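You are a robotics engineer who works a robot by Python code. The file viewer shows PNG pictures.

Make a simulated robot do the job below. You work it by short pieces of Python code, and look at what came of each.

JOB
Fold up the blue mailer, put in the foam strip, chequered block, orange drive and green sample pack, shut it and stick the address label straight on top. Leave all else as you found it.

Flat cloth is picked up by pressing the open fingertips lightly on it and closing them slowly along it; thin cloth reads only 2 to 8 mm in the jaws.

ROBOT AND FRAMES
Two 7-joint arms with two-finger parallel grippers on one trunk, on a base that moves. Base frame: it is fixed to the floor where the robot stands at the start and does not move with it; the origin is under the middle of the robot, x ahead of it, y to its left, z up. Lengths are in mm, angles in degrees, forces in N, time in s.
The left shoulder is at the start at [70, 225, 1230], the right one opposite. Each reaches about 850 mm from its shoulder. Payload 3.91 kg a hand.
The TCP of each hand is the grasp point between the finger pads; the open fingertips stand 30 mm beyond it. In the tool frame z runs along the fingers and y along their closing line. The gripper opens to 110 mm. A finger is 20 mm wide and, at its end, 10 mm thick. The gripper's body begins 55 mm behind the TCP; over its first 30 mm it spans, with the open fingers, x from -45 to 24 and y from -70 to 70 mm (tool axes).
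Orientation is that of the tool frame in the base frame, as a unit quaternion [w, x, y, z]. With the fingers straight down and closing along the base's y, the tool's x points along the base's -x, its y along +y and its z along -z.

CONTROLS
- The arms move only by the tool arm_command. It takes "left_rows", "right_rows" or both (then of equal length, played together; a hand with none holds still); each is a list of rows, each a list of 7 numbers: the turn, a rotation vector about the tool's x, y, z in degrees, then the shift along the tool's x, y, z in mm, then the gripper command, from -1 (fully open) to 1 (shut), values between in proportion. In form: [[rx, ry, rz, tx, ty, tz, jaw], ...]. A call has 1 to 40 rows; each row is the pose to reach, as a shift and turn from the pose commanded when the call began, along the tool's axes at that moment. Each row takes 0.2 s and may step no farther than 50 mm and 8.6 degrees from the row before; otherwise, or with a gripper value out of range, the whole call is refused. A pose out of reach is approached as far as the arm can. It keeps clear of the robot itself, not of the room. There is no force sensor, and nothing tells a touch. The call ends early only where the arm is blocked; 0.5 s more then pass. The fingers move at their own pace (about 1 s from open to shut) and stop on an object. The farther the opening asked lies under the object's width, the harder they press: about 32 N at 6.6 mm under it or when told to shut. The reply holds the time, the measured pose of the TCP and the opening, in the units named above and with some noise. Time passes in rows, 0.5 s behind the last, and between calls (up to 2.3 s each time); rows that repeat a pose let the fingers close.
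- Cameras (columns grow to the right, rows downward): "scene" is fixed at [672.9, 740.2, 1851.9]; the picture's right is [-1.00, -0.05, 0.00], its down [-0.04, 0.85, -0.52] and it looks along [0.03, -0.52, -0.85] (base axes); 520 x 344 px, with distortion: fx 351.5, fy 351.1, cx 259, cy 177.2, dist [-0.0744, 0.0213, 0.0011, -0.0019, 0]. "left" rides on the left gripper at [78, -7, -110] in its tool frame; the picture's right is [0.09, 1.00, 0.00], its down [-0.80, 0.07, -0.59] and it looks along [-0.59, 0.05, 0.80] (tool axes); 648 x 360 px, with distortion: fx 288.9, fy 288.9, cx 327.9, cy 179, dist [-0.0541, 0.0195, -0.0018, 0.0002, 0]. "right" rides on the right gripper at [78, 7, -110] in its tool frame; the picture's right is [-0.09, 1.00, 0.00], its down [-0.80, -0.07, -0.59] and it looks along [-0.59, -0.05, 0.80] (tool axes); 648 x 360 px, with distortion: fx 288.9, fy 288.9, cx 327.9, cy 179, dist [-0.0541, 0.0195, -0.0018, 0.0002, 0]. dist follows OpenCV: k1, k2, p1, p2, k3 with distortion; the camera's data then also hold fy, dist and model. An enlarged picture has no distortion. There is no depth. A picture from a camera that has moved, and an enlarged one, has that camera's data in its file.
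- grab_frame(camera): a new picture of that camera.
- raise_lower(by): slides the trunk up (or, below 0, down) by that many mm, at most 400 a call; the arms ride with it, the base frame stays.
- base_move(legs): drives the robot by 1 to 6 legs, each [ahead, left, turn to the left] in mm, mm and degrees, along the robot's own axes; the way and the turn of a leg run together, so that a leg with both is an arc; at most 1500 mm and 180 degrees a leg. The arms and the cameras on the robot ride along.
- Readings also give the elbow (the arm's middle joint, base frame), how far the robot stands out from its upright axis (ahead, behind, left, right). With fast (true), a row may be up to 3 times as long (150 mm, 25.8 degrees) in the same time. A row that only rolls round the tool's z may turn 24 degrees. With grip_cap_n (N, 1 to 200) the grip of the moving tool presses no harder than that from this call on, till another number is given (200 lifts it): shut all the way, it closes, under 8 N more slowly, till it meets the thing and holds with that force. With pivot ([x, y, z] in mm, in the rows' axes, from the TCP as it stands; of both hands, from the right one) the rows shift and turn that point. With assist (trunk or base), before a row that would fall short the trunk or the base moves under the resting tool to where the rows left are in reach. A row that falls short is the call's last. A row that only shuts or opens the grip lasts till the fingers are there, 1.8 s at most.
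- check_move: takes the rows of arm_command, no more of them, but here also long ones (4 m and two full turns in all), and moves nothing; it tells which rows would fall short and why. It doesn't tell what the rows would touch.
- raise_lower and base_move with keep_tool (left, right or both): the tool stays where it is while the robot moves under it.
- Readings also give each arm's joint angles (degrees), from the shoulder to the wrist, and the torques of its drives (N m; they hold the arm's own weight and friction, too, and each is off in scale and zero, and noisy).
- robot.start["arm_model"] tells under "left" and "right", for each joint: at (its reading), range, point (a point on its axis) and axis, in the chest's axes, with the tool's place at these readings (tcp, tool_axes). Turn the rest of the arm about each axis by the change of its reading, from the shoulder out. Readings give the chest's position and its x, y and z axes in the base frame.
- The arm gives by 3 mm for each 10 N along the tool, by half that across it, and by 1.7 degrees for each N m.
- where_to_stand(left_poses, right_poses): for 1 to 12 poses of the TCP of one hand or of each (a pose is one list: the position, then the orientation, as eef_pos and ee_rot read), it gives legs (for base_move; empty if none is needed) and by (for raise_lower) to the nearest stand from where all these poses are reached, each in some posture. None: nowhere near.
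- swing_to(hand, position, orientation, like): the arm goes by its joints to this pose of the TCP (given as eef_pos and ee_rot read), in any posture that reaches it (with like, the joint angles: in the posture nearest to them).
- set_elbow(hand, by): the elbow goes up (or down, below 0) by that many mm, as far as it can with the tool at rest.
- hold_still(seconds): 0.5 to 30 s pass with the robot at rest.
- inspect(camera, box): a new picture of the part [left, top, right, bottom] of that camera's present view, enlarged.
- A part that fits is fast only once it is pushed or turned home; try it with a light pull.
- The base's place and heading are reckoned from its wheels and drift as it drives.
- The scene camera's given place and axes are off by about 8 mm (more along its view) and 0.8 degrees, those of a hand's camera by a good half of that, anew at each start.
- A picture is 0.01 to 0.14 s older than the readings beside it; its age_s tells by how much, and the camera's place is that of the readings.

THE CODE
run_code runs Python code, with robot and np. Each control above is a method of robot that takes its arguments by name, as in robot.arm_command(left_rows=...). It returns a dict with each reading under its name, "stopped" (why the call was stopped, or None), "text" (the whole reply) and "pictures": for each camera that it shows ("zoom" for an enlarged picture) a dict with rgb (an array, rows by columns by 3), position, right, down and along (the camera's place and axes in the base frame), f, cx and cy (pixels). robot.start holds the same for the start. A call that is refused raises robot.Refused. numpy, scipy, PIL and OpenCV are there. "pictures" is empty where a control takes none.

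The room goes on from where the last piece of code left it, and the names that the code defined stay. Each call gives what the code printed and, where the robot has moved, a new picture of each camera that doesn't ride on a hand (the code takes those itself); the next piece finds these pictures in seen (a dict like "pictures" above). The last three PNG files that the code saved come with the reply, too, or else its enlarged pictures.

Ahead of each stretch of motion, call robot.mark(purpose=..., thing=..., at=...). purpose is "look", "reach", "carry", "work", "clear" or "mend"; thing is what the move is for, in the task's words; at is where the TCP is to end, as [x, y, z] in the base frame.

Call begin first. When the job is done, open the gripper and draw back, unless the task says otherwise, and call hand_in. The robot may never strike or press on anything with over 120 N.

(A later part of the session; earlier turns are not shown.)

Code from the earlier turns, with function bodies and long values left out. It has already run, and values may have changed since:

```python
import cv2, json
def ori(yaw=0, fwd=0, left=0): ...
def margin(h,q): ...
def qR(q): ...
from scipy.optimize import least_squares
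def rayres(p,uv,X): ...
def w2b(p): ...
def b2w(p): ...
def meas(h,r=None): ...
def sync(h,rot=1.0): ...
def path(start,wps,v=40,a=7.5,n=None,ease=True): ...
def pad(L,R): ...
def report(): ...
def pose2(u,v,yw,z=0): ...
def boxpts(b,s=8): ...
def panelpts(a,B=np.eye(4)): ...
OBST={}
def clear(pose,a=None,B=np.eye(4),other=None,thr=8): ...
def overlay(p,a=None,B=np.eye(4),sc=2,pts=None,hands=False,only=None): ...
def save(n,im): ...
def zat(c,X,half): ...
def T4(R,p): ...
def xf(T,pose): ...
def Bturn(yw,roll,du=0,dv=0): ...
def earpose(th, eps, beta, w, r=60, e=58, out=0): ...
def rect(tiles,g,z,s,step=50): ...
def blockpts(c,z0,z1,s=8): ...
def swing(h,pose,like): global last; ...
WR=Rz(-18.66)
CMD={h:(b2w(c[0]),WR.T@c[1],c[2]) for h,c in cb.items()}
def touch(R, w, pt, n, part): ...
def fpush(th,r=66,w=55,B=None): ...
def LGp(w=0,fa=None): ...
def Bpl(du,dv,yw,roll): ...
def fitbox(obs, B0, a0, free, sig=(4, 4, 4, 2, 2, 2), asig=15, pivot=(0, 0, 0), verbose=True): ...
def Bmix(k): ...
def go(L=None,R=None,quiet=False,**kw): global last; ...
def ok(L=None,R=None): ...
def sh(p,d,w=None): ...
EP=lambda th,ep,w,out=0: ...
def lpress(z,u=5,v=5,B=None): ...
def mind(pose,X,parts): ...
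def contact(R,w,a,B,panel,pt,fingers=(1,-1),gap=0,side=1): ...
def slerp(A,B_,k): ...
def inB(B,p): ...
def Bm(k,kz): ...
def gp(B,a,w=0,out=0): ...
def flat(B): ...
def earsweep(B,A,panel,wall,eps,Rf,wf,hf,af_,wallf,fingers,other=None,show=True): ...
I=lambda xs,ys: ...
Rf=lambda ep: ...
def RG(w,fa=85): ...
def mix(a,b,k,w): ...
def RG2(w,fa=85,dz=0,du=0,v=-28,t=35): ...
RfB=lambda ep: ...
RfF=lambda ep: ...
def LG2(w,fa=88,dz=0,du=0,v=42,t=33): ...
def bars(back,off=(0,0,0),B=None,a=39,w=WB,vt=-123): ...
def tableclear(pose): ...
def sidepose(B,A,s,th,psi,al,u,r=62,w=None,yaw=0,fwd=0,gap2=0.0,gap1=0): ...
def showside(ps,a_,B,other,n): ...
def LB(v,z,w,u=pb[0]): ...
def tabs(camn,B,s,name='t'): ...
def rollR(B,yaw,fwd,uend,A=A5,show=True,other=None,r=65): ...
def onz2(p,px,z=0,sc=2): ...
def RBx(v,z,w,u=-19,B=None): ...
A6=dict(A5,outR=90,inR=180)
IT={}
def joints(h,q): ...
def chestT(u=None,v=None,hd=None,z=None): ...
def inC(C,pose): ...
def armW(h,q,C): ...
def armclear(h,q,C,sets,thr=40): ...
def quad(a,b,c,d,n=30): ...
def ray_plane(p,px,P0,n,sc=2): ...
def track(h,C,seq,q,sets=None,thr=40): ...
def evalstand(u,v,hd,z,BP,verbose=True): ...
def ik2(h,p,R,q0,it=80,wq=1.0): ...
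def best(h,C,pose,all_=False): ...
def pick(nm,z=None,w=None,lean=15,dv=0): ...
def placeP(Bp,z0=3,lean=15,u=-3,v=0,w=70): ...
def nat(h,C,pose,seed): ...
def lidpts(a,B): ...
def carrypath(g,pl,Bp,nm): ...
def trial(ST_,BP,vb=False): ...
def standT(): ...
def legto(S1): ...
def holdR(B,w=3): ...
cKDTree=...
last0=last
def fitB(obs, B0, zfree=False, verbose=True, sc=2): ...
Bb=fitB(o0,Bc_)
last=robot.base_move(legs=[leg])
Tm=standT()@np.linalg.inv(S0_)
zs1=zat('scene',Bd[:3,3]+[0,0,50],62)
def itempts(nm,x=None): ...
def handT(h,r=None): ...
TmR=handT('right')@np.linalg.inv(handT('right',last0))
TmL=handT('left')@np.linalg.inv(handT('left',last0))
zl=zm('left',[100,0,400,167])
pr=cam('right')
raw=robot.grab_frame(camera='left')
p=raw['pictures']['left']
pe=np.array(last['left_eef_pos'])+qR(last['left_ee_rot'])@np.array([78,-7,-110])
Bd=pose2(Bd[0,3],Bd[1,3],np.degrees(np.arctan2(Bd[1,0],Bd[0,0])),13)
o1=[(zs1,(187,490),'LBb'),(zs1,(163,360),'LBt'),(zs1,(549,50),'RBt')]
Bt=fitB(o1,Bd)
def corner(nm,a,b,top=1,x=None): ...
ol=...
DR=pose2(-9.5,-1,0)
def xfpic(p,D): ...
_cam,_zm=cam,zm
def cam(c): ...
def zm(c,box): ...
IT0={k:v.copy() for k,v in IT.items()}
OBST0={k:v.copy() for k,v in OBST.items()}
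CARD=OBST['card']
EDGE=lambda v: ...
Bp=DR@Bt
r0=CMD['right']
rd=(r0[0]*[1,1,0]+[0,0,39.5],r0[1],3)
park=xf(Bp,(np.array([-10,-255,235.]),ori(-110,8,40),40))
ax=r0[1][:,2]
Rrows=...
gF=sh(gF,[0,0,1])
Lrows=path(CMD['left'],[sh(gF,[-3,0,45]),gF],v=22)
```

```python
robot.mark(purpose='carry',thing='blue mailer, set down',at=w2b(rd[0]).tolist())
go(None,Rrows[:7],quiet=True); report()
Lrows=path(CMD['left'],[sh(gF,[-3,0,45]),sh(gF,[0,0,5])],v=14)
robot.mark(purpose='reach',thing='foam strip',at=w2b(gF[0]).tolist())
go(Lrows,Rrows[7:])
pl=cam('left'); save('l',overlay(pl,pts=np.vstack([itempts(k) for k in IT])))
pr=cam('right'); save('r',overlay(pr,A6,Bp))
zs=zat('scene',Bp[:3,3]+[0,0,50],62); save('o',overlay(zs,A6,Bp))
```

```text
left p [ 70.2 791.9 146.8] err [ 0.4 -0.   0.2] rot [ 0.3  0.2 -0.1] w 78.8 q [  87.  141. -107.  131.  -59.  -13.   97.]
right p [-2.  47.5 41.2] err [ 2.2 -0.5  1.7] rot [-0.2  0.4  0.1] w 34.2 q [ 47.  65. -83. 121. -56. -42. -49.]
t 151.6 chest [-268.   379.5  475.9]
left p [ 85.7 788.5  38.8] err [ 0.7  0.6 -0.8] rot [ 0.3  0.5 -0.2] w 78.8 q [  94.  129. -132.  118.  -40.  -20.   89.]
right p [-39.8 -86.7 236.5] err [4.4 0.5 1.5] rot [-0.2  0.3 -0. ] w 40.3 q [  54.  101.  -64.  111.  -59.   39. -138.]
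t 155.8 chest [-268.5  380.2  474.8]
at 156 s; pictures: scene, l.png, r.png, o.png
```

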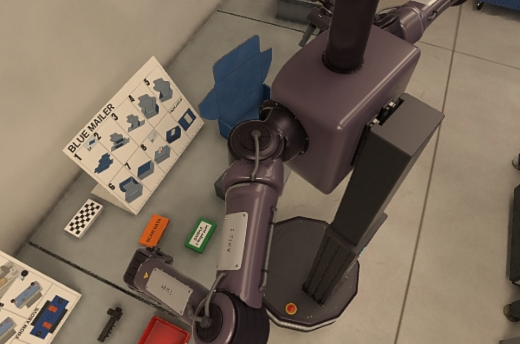

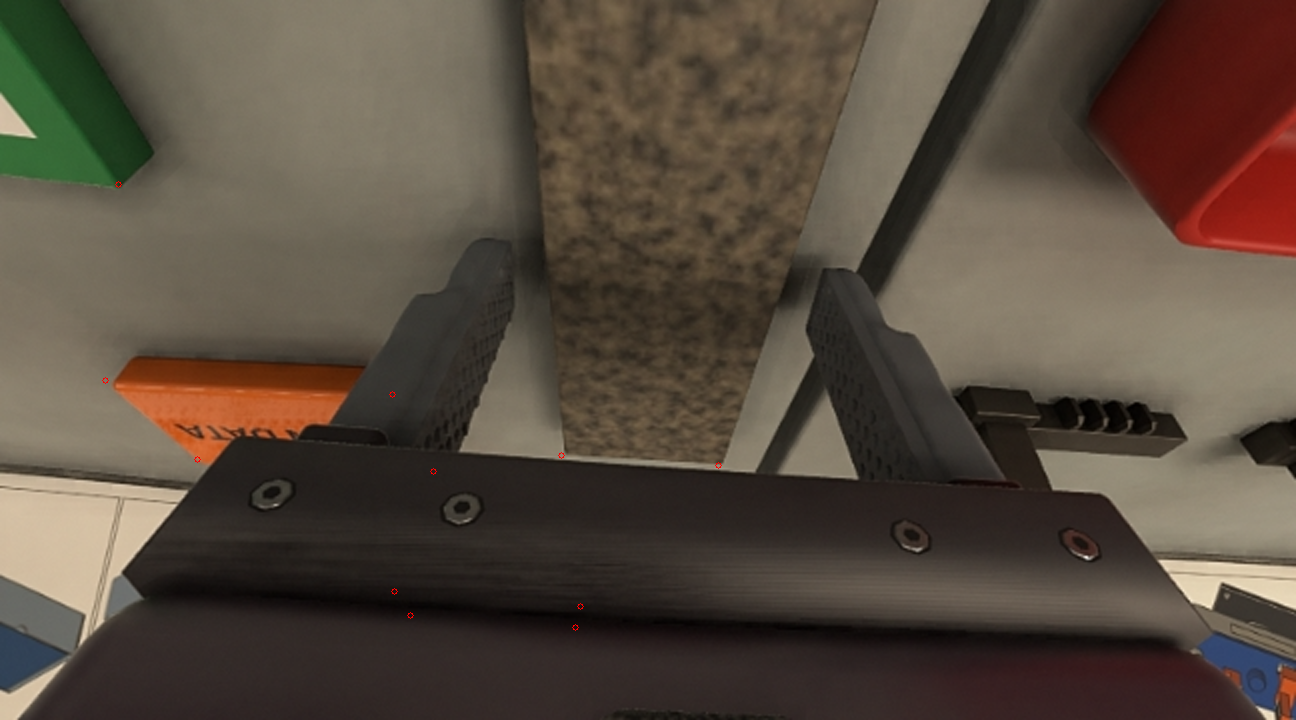

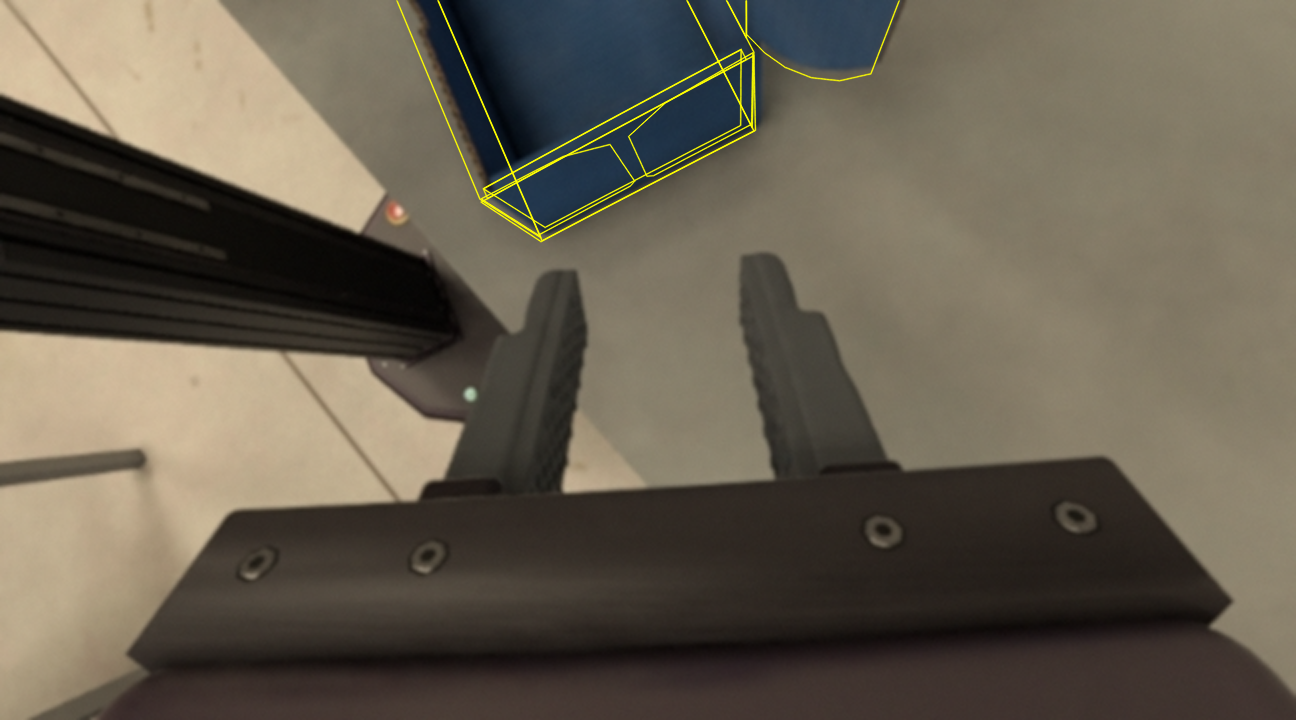

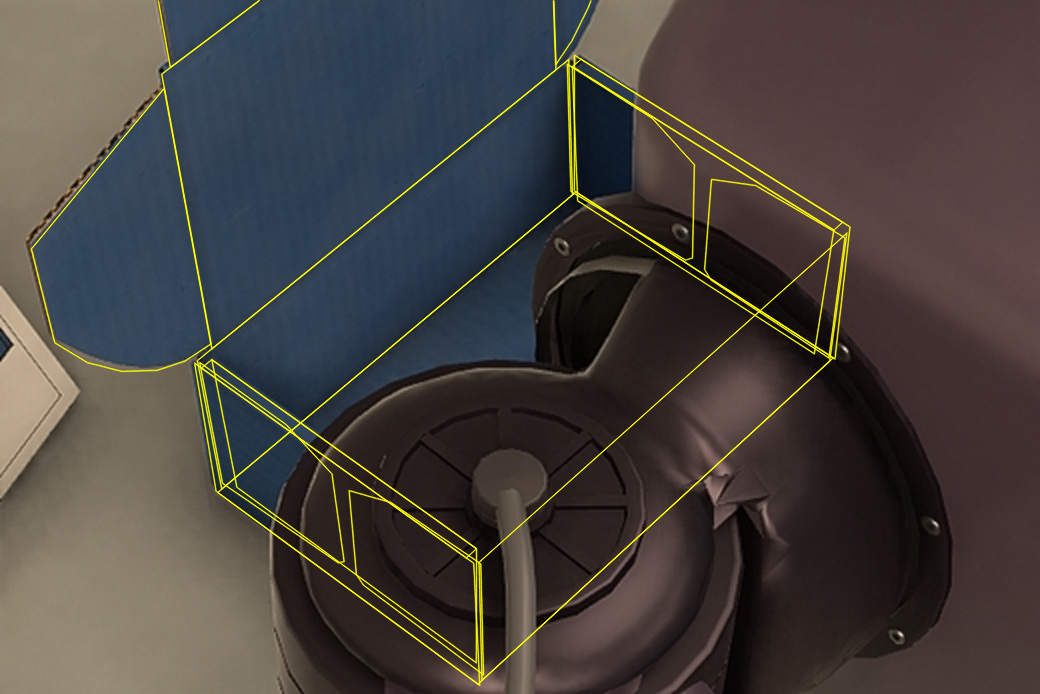

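```python
Bp=Bp@pose2(2,1.5,0)
def itemcloud(nm):
    x=IT[nm]; return boxpts([(-x[3]/2,x[3]/2),(-x[4]/2,x[4]/2),(0,x[5])],8)@pose2(*x[:3])[:3,:3].T+[x[0],x[1],0]
def carrycheck(nm,g,seq,others):
    X=(itemcloud(nm)-g[0])@g[1]; env={'card':OBST['card'],'disp':OBST['disp'],'box':np.vstack([v for k,v in panelpts(A6,Bp).items() if k!='base'])}
    for k in others: env[k]=itemcloud(k)
    tr={k:cKDTree(v) for k,v in env.items()}; out={}; hc={}
    for p,R,w in seq:
        for k,t in tr.items(): out[k]=min(out.get(k,999),round(t.query(X@R.T+p)[0].min()))
        for k,v in clear((p,R,w),A6,Bp,other=CMD['right'],thr=18).items():
            if 'table' not in k and 'base' not in k: hc[k]=min(hc.get(k,99),v)
    print('item',out,'hand',hc)
def armcheck(seq,h='left',A=None):
    C=chestT(); q=np.array(last[h+'_joint angles']); cl={}; mm=[]
    for ps in seq:
        q,e=ik2(h,*inC(C,ps),q,it=16); mm.append(int(margin(h,q).min()) if e<1 else -int(e))
        for k,v in armclear(h,q,C,{'card':CARD,'lid':lidpts(A or A6,Bp)},thr=50).items(): cl[k]=min(cl.get(k,99),v)
    print('arm',mm,q.round(),cl)
def carrypath(g,pl,Bp,nm):
    w=g[2]; R=lambda t:slerp(g[1],pl[1],t)
    first={'foam':[sh(g,[2,0,35]),(np.array([135,700,105.]),R(0.25),w)],'block':[sh(g,[-12,3,32]),(np.array([290,712,90.]),R(0.1),w),(np.array([190,650,110.]),R(0.3),w)],
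           'drive':[sh(g,[0,-3,35])],'pack':[sh(g,[4,0,35])]}[nm]
    mid=(np.array([132,500,135.]),R(0.7),w)
    over=(pl[0]*[1,1,0]+[0,0,140],pl[1],w); ey=Bp[:3,1]
    return first+[mid,sh(over,ey*170+[0,0,3]),sh(over,ey*22-[0,0,3]),sh(over,[0,0,-35]),sh(pl,[0,0,0],w)]
sync('left',0); gF=sh(pick('foam'),[0,0.7,0.7])
robot.mark(purpose='reach',thing='foam strip',at=w2b(gF[0]).tolist())
go([gF,sh(gF,[0,0,0],55)],None)
gF=CMD['left']; plF=placeP(Bp,z0=4.5,u=-6)
seqF=path(gF,carrypath(gF,plF,Bp,'foam'),v=40,a=7.5)
carrycheck('foam',gF,seqF[1:],['drive','pack']); armcheck(seqF); print(ok(seqF,None))
pl=cam('left'); save('l',overlay(pl))
```

```text
left p [ 85.4 788.7  35.1] err [0.4 0.1 0.8] rot [ 0.5 -0.  -0.3] w 59.3 q [  94.  129. -133.  118.  -38.  -20.   88.]
right p [-38.9 -86.6 235.8] err [5.3 0.6 0.8] rot [-0.2  0.3 -0. ] w 40.3 q [  54.  102.  -64.  112.  -59.   39. -138.]
t 157.0 chest [-268.5  380.2  474.8]
item {'card': 74, 'disp': 44, 'box': 19, 'drive': 45, 'pack': 65} hand {'rail/front': 13.0}
arm [22, 20, 19, 18, 16, 14, 12, 11, 10, 10, 10, 12, 13, 12, 13, 15, 17, 19, 20, 21, 21, 23, 25, 24] [  71.    7. -102.   88.  -59.  -15.   76.] {'w2/lid': 42, 'w1/lid': 26, 'fore/lid': 19}
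24 rows: every row is in reach
True
at 157 s; pictures: scene, l.png
```

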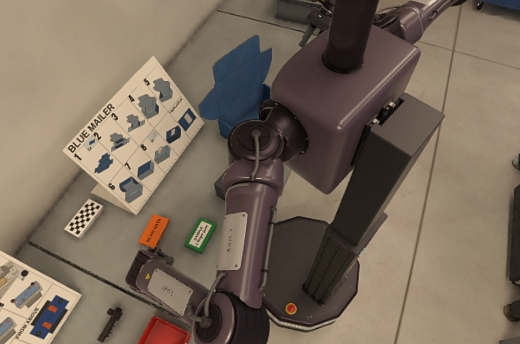

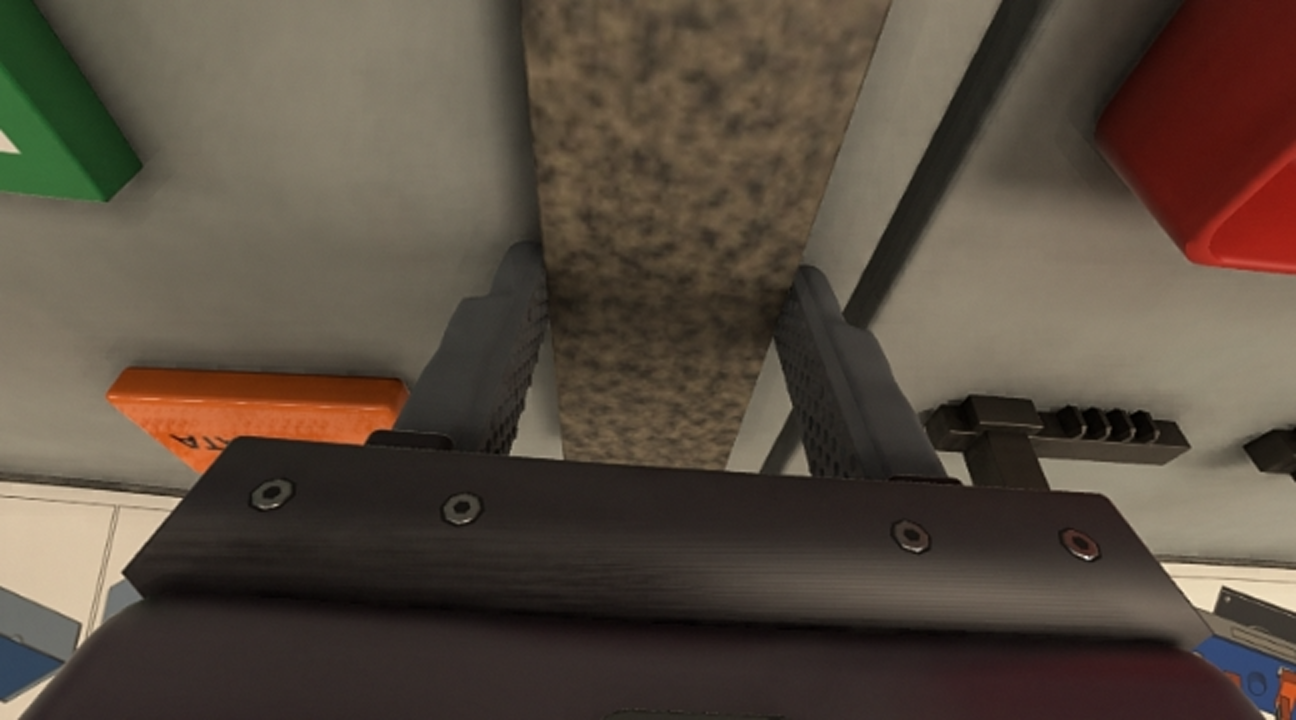

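```python
k=[i for i,p in enumerate(seqF) if inB(Bp,p[0])[1]<120][0]; print(k,inB(Bp,seqF[k][0]))
robot.mark(purpose='carry',thing='foam strip',at=w2b(plF[0]).tolist())
go(seqF[:k+1],None)
print(armclear('left',np.array(last['left_joint angles']),chestT(),{'lid':lidpts(A6,Bp)},thr=99)); armcheck(seqF[k+1:])
pl=cam('left'); save('l',overlay(pl,A6,Bp)); pr=cam('right'); save('r',overlay(pr,A6,Bp))
```

```text
18 [ -4.  93. 142.]
left p [ 73.5 237.1 140.5] err [-3.3 -4.  -1.1] rot [ 0.4  0.2 -0. ] w 59.3 q [  92.   22. -107.  112.  -59.   -4.   88.]
right p [-39.  -87.1 236.1] err [5.2 0.  1.1] rot [-0.1  0.2  0.1] w 40.3 q [  54.  102.  -64.  112.  -58.   39. -138.]
t 161.4 chest [-267.3  376.9  477.4]
{'fore/lid': 88, 'w1/lid': 58, 'w2/lid': 50}
arm [23, 22, 24, 25, 25] [  71.    7. -102.   88.  -59.  -16.   76.] {'w1/lid': 26, 'w2/lid': 42, 'fore/lid': 19}
at 161 s; pictures: scene, l.png, r.png
```

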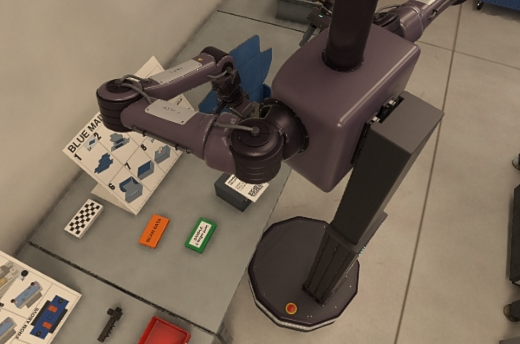

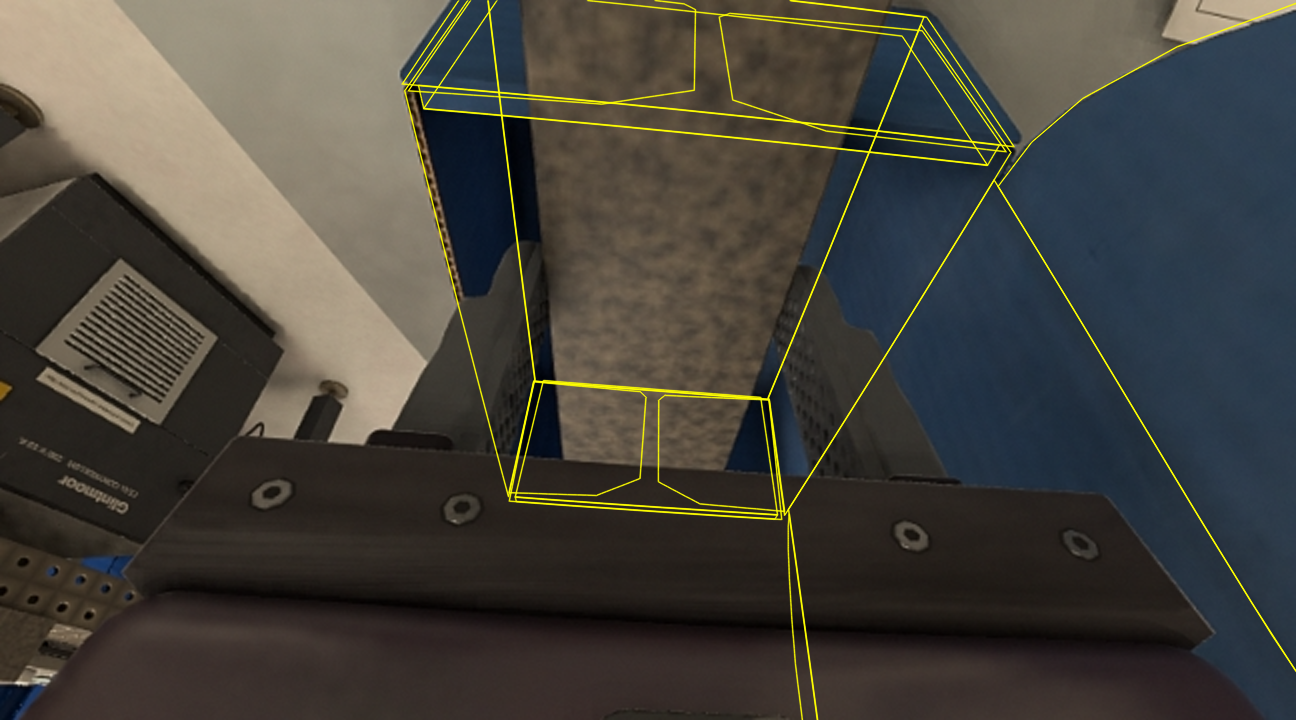

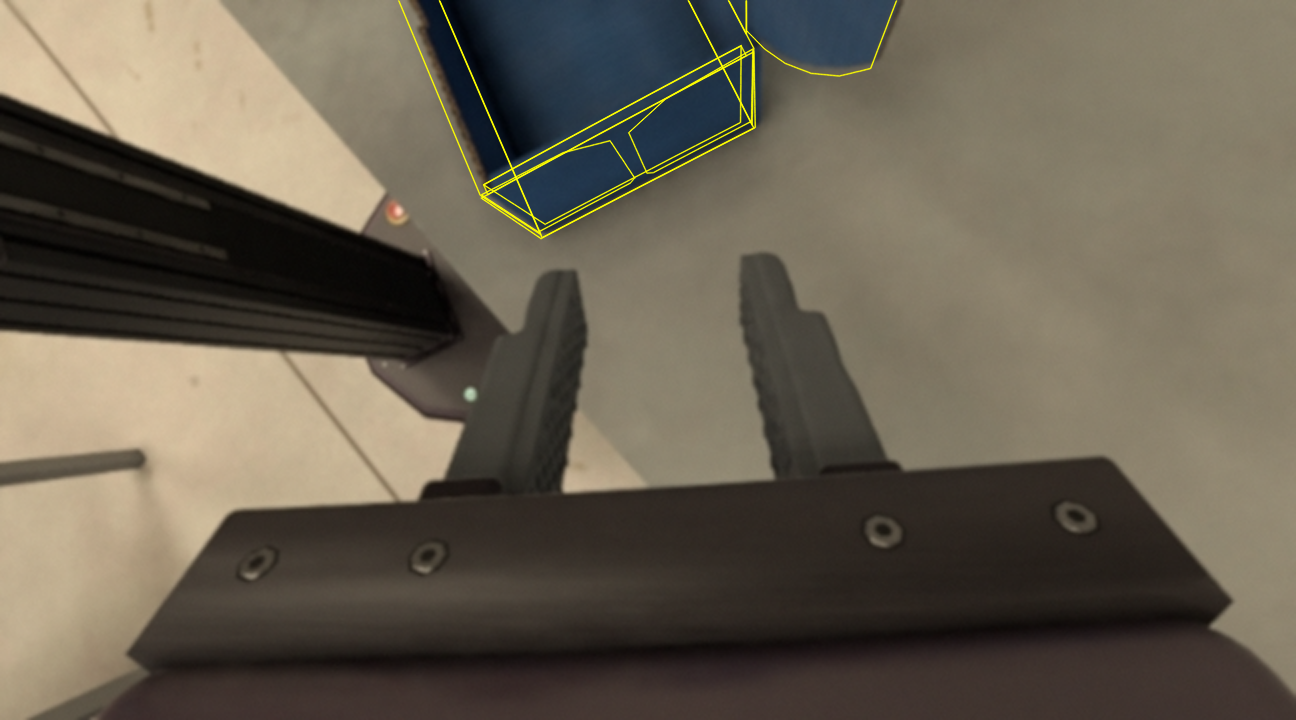

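```python
sync('left',0)
over=(plF[0]*[1,1,0]+[0,0,140],plF[1],55); ey=Bp[:3,1]
rows=path(CMD['left'],[sh(over,ey*18-[0,0,5]),sh(over,[0,0,-40]),sh(plF,[0,0,0.5],55)],v=30)
carrycheck('foam',gF,rows,[])
if ok(rows,None): go(rows,None)
print(armclear('left',np.array(last['left_joint angles']),chestT(),{'lid':lidpts(A6,Bp)},thr=99))
pl=cam('left'); save('l',overlay(pl,A6,Bp))
zs=zat('scene',Bp[:3,3]+[0,0,150],80); save('o',overlay(zs,A6,Bp))
```

```text
item {'card': 145, 'disp': 65, 'box': 18} hand {'rail/front': 13.0}
7 rows: every row is in reach
left p [ 48.9 161.8  38.6] err [1.6 1.  0. ] rot [-0.   0.1 -0.1] w 59.3 q [  79.    4. -113.   90.  -51.   -9.   83.]
right p [-39.  -87.8 235.1] err [ 5.2 -0.6  0.1] rot [-0.1  0.2  0.1] w 40.3 q [  54.  102.  -64.  112.  -58.   39. -138.]
t 163.2 chest [-265.8  375.9  475.2]
{'fore/lid': 27, 'w1/lid': 34, 'w2/lid': 43}
at 163 s; pictures: scene, l.png, o.png
```

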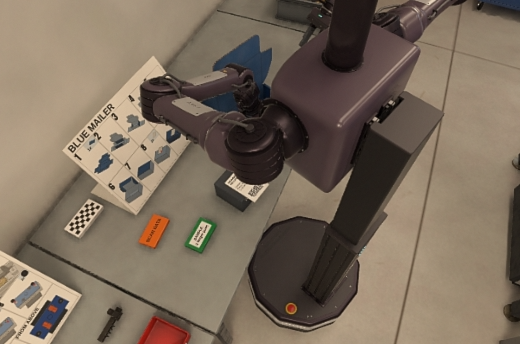

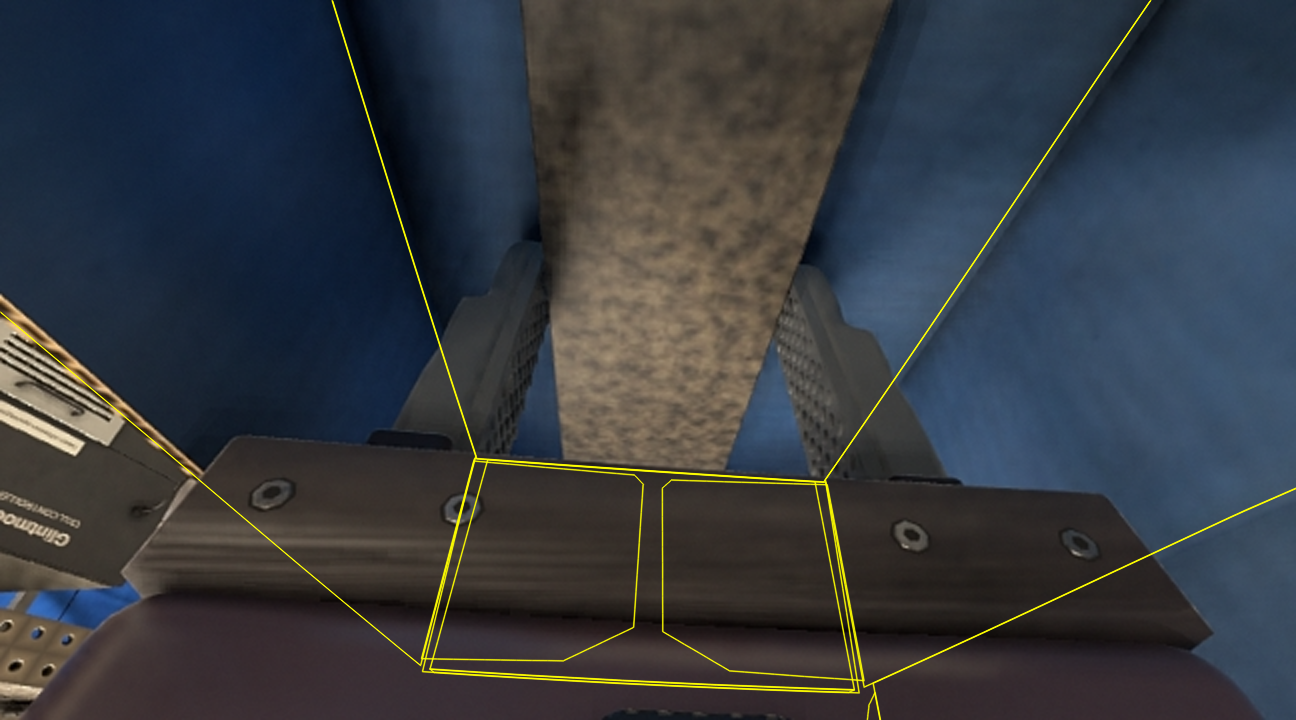

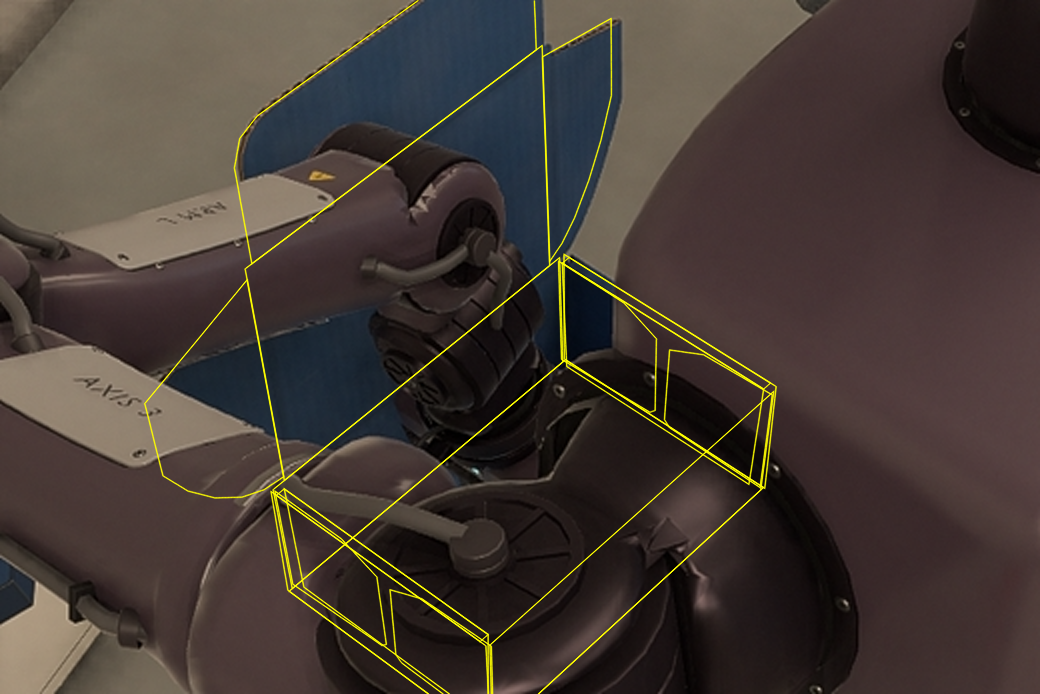

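```python
def backpath(nm,g,pl,stop=18):
    w=g[2]; wps=carrypath(g,pl,Bp,nm)[::-1][1:]
    wps=[(p,R,72 if i<2 else w) for i,(p,R,_) in enumerate(wps)]
    return wps[:-1]+[sh(wps[-1],[0,0,12]),sh(g,[0,0,stop])]
c0=sh(CMD['left'],[0,0,0],72)
gB=pick('block',dv=4); 
rows=[c0]+path(c0,backpath('block',gB,CMD['left']),v=44,a=7.5)
hc={}
for r in rows:
    for k,v in clear(r,A6,Bp,thr=25).items(): hc[k]=min(hc.get(k,99),v)
print(hc); armcheck(rows+[gB]); print(ok(rows+[gB],None))
```

```text
{'tip+1/base': 4.3, 'tip-1/base': 4.3, 'tip-1/front': 23.6, 'fin-1/front': 19.1, 'rail/front': 13.0, 'body/front': 21.5, 'cam/outL': 22.0, 'cam/stL': 22.0, 'cam/inL': 23.6, 'tip+1/table': 7.0, 'tip-1/table': 7.0, 'tip+1/outL': 23.4, 'tip-1/outL': 23.4, 'tip+1/stL': 23.4, 'tip-1/stL': 23.4, 'tip+1/inL': 24.5, 'tip-1/inL': 24.5}
arm [28, 23, 20, 19, 21, 21, 21, 20, 18, 16, 15, 16, 19, 21, 22, 22, 19, 16, 13, 12, 19, 19, 17] [  73.   41. -129.   20.  -49.   54.   16.] {'fore/lid': 22, 'w1/lid': 29, 'w2/lid': 42, 'fore/card': 47}
23 rows: every row is in reach
True
at 163 s; pictures: scene
```

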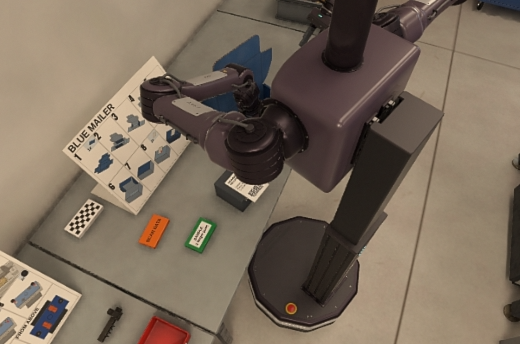

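```python
robot.mark(purpose='clear',thing='foam strip',at=w2b(rows[4][0]).tolist())
go(rows[:1],None,quiet=True)
robot.mark(purpose='reach',thing='chequered block',at=w2b(gB[0]).tolist())
go(rows[1:],None)
pl=cam('left'); save('l',overlay(pl,pts=np.vstack([itempts(k) for k in IT])))
zs=zat('scene',Bp[:3,3]+[0,0,50],62); save('o',overlay(zs,A6,Bp))
```

```text
left p [415.  720.   52.7] err [2.4 2.5 1.1] rot [ 0.4 -0.1 -0.2] w 79.0 q [  79.   45. -131.   29.  -48.   50.   18.]
right p [-39.3 -86.2 235. ] err [ 4.9  1.  -0. ] rot [-0.2  0.4  0.1] w 40.3 q [  57.  102.  -67.  112.  -59.   38. -138.]
t 170.0 chest [-265.5  379.2  477.6]
at 170 s; pictures: scene, l.png, o.png
```

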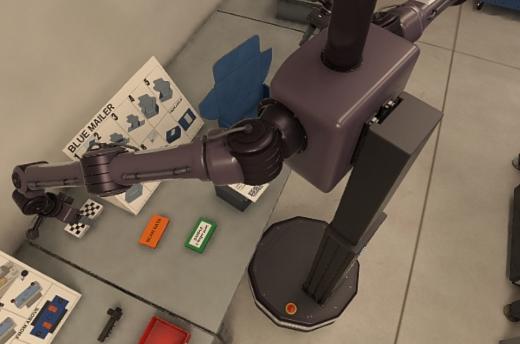

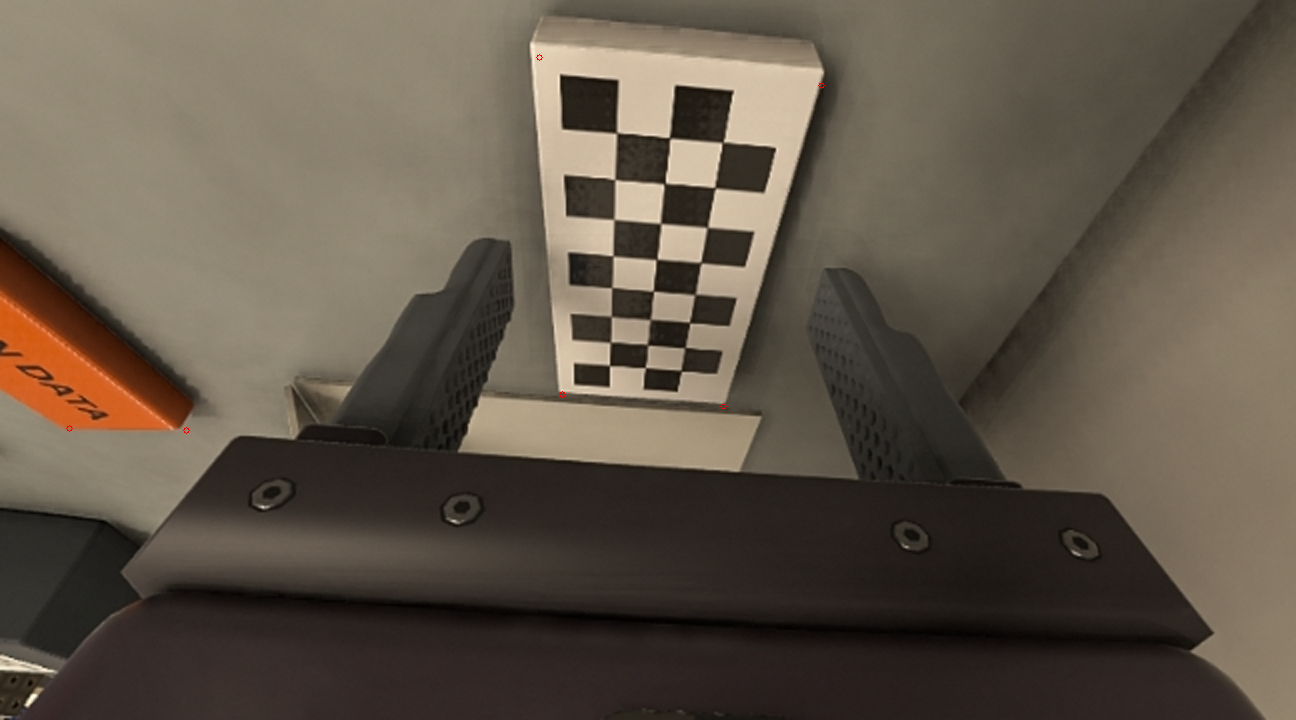

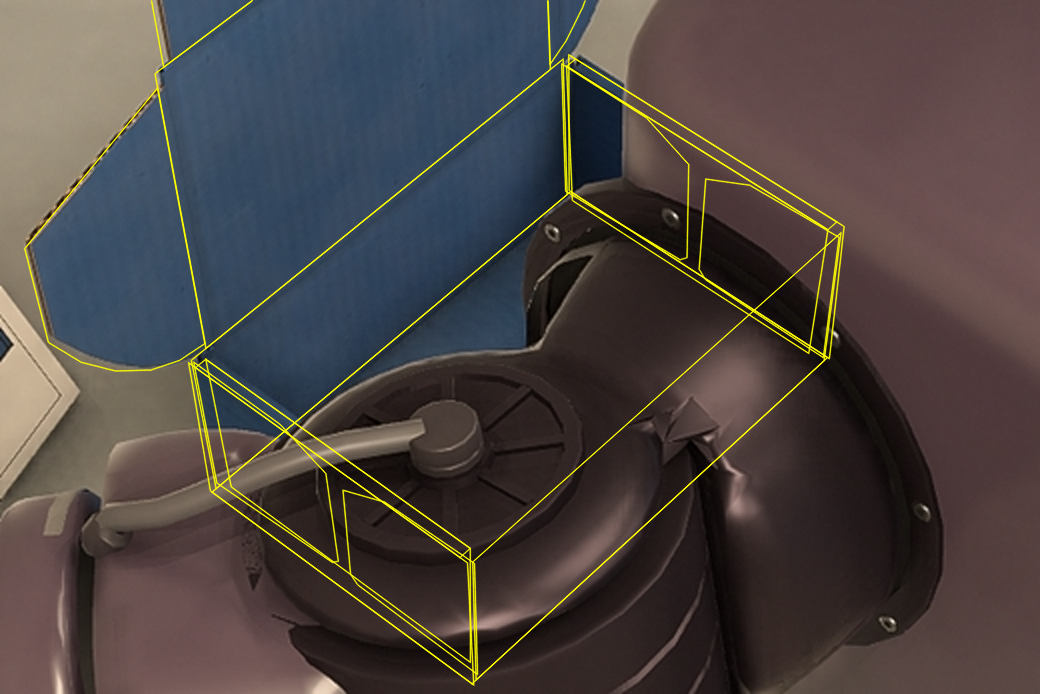

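```python
def refit(nm,pic,obs):
    x0=IT[nm].copy()
    def f(x): return np.r_[np.concatenate([rayres(pic,(np.array(px)+0.5)/2-0.5,w2b(corner(nm,*k,x=x))) for k,px in obs.items()]),(x[3:]-x0[3:])/[1,1,1.5]]
    s=least_squares(f,x0); print(nm,x0.round(1),'->',s.x.round(1),np.abs(s.fun).max().round(1)); IT[nm]=s.x
refit('block',pl,{(-1,1,1):(531,42),(1,1,1):(824,68),(-1,-1,1):(559,393),(1,-1,1):(727,404),(-1,1,0):(541,17),(1,1,0):(813,41)})
sync('left',0); gB=sh(pick('block',dv=2),[0,0,0.5],79)
rows=path(CMD['left'],[gB],v=10)+[sh(gB,[0,0,0],55)]
if ok(rows,None): go(rows,None)
gB=CMD['left']; zB=meas('left')[0][2]
plB=placeP(Bp,z0=3+15.7+1.5,u=-5,v=2); plB=(plB[0]*[1,1,0]+[0,0,zB+3+15.7+1],plB[1],55)
seqB=path(gB,carrypath(gB,plB,Bp,'block'),v=40,a=7.5)
carrycheck('block',gB,seqB[1:],['drive','pack']); armcheck(seqB); print(ok(seqB,None))
pl=cam('left'); save('l',overlay(pl))
```

```text
block [412.2 705.8  -3.2  59.2 120.4  13.3] -> [411.7 709.   -2.7  59.8 120.6  14.2] 0.6
4 rows: every row is in reach
left p [413.9 717.8  33.8] err [ 1.9 -1.  -0.3] rot [ 0.4  0.3 -0.2] w 59.7 q [  76.   44. -130.   26.  -46.   51.   20.]
right p [-38.9 -86.4 234.9] err [ 5.3  0.8 -0.1] rot [-0.2  0.4  0.1] w 40.3 q [  57.  102.  -67.  112.  -59.   38. -138.]
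t 173.1 chest [-265.   379.   477.6]
item {'card': 11, 'disp': 40, 'box': 21, 'drive': 52, 'pack': 91} hand {}
arm [25, 19, 18, 19, 19, 21, 22, 22, 21, 19, 16, 14, 13, 13, 15, 17, 18, 19, 20, 21, 22, 24, 24] [  73.    7. -103.   90.  -60.  -14.   79.] {'w1/lid': 27, 'w2/lid': 42, 'fore/lid': 20}
23 rows: every row is in reach
True
at 173 s; pictures: scene, l.png
```

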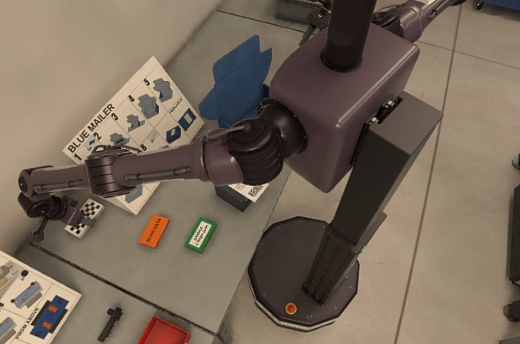

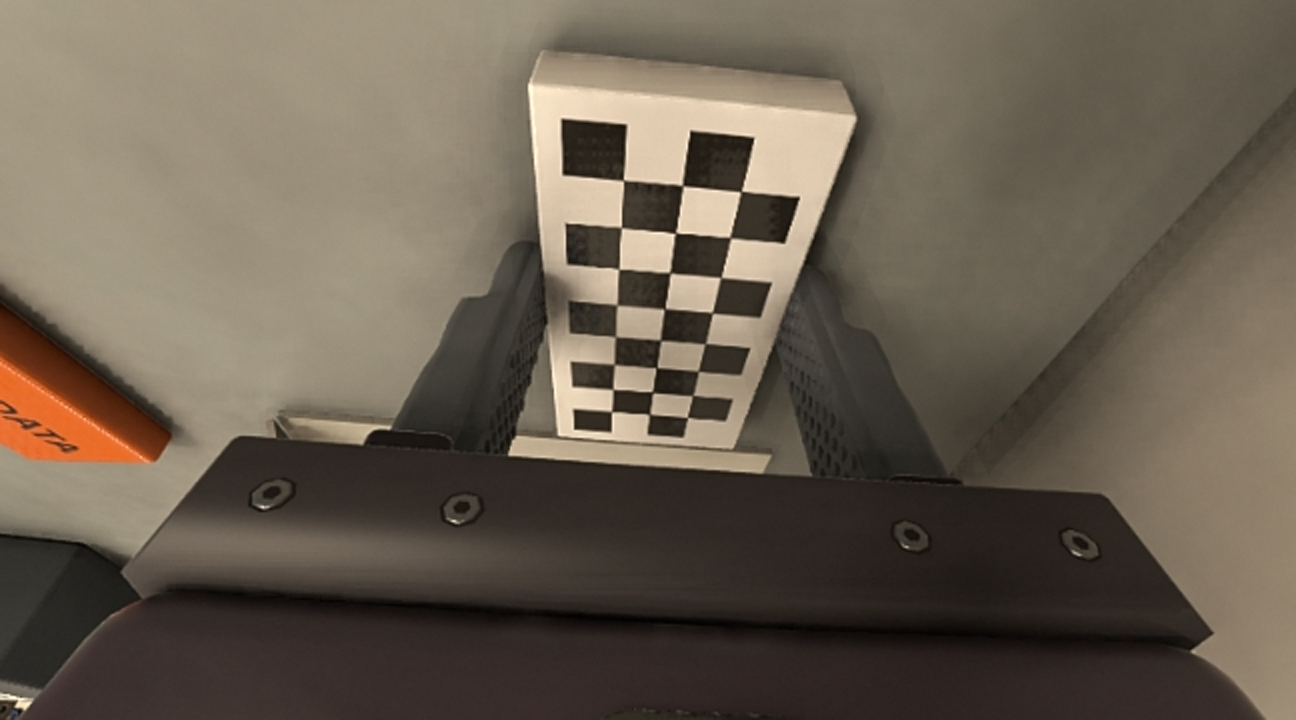

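```python
def carrypath(g,pl,Bp,nm):
    w=g[2]; R=lambda t:slerp(g[1],pl[1],t)
    first={'block':[sh(g,[-14,9,30]),(np.array([290,732,88.]),R(0.05),w),(np.array([185,675,110.]),R(0.25),w)],
           'drive':[sh(g,[0,-3,35])],'pack':[sh(g,[4,0,35])]}[nm]
    mid=(np.array([132,500,135.]),R(0.7),w)
    over=(pl[0]*[1,1,0]+[0,0,140],pl[1],w); ey=Bp[:3,1]
    return first+[mid,sh(over,ey*170+[0,0,3]),sh(over,ey*30-[0,0,3]),sh(over,ey*3+[0,0,-35]),sh(pl,[0,0,0],w)]
def deliver(nm,g,pl_,others):
    seq=path(g,carrypath(g,sh(pl_,[0,0,8]),Bp,nm),v=40,a=7.5)
    carrycheck(nm,g,seq[1:],others); return seq
seqB=deliver('block',gB,plB,['drive','pack'])
if ok(seqB,None):
    robot.mark(purpose='carry',thing='chequered block',at=w2b(plB[0]).tolist())
    go(seqB,None)
    pl=cam('left'); save('l',overlay(pl,A6,Bp))
```

```text
item {'card': 27, 'disp': 40, 'box': 21, 'drive': 50, 'pack': 88} hand {}
23 rows: every row is in reach
left p [ 47.6 163.2  62.4] err [-1.3  0.9  0.9] rot [ 0.6  0.2 -0.3] w 59.7 q [  81.    5. -111.   93.  -54.   -9.   85.]
right p [-39.7 -86.9 235. ] err [ 4.5  0.3 -0. ] rot [-0.1  0.3 -0. ] w 40.3 q [  57.  102.  -68.  112.  -59.   38. -138.]
t 178.8 chest [-265.3  376.2  479.4]
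at 179 s; pictures: scene, l.png
```

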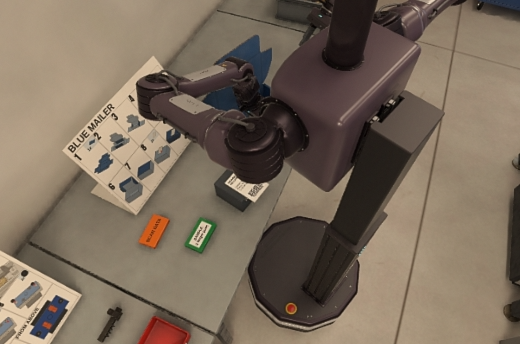

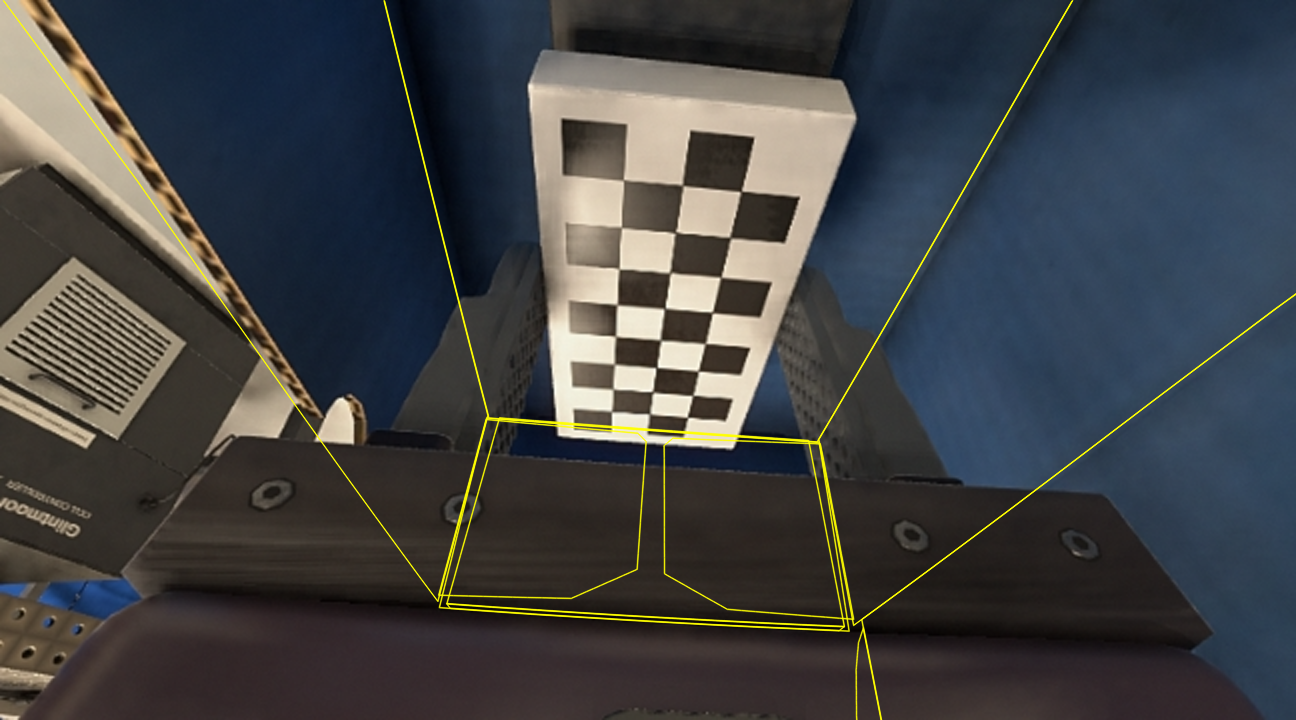

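```python
sync('left',0); plB=sh(plB,Bp[:3,0]*1.5)
go(path(CMD['left'],[plB],v=6),None)
pl=cam('left'); save('l0',overlay(pl,A6,Bp))
c0=sh(CMD['left'],[0,0,0],72); gD=pick('drive')
rows=path(c0,backpath('drive',gD,CMD['left']),v=44,a=7.5)
hc={}
for r in rows:
    for k,v in clear(r,A6,Bp,thr=20).items(): hc[k]=min(hc.get(k,99),v)
print(hc); armcheck(rows+[gD])
if ok([c0]+rows+[gD],None):
    robot.mark(purpose='clear',thing='chequered block',at=w2b(rows[3][0]).tolist())
    go([c0],None,quiet=True)
    robot.mark(purpose='reach',thing='orange drive',at=w2b(gD[0]).tolist())
    go(rows,None)
    pl=cam('left'); save('l',overlay(pl,pts=np.vstack([itempts(k) for k in ('drive','pack')])))
```

```text
left p [ 52.  162.9  49.4] err [ 1.7  1.  -4.1] rot [ 0.4  0.2 -0.3] w 59.7 q [  80.    5. -112.   91.  -52.   -9.   83.]
right p [-39.9 -86.7 235.1] err [4.3 0.5 0.1] rot [-0.1  0.2  0.1] w 40.3 q [  57.  102.  -68.  112.  -59.   38. -138.]
t 179.9 chest [-265.6  376.1  479.4]
{'tip+1/table': 20.0, 'tip-1/table': 20.0}
arm [25, 21, 21, 21, 21, 21, 20, 18, 16, 15, 17, 19, 24, 28, 34, 37, 39] [ 43.  90. -82. 104. -44.   4.  33.] {'fore/lid': 26, 'w1/lid': 32, 'w2/lid': 41}
18 rows: every row is in reach
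left p [186.6 660.   50.8] err [ 5.8 -2.8 -0.8] rot [ 0.2 -0.  -0.2] w 75.6 q [  86.   92. -120.  106.  -49.    3.   34.]
right p [-38.5 -86.7 234.2] err [ 5.7  0.5 -0.8] rot [-0.3  0.2 -0.1] w 40.3 q [  55.  102.  -65.  112.  -59.   39. -138.]
t 185.0 chest [-265.7  380.   474.8]
at 185 s; pictures: scene, l0.png, l.png
```

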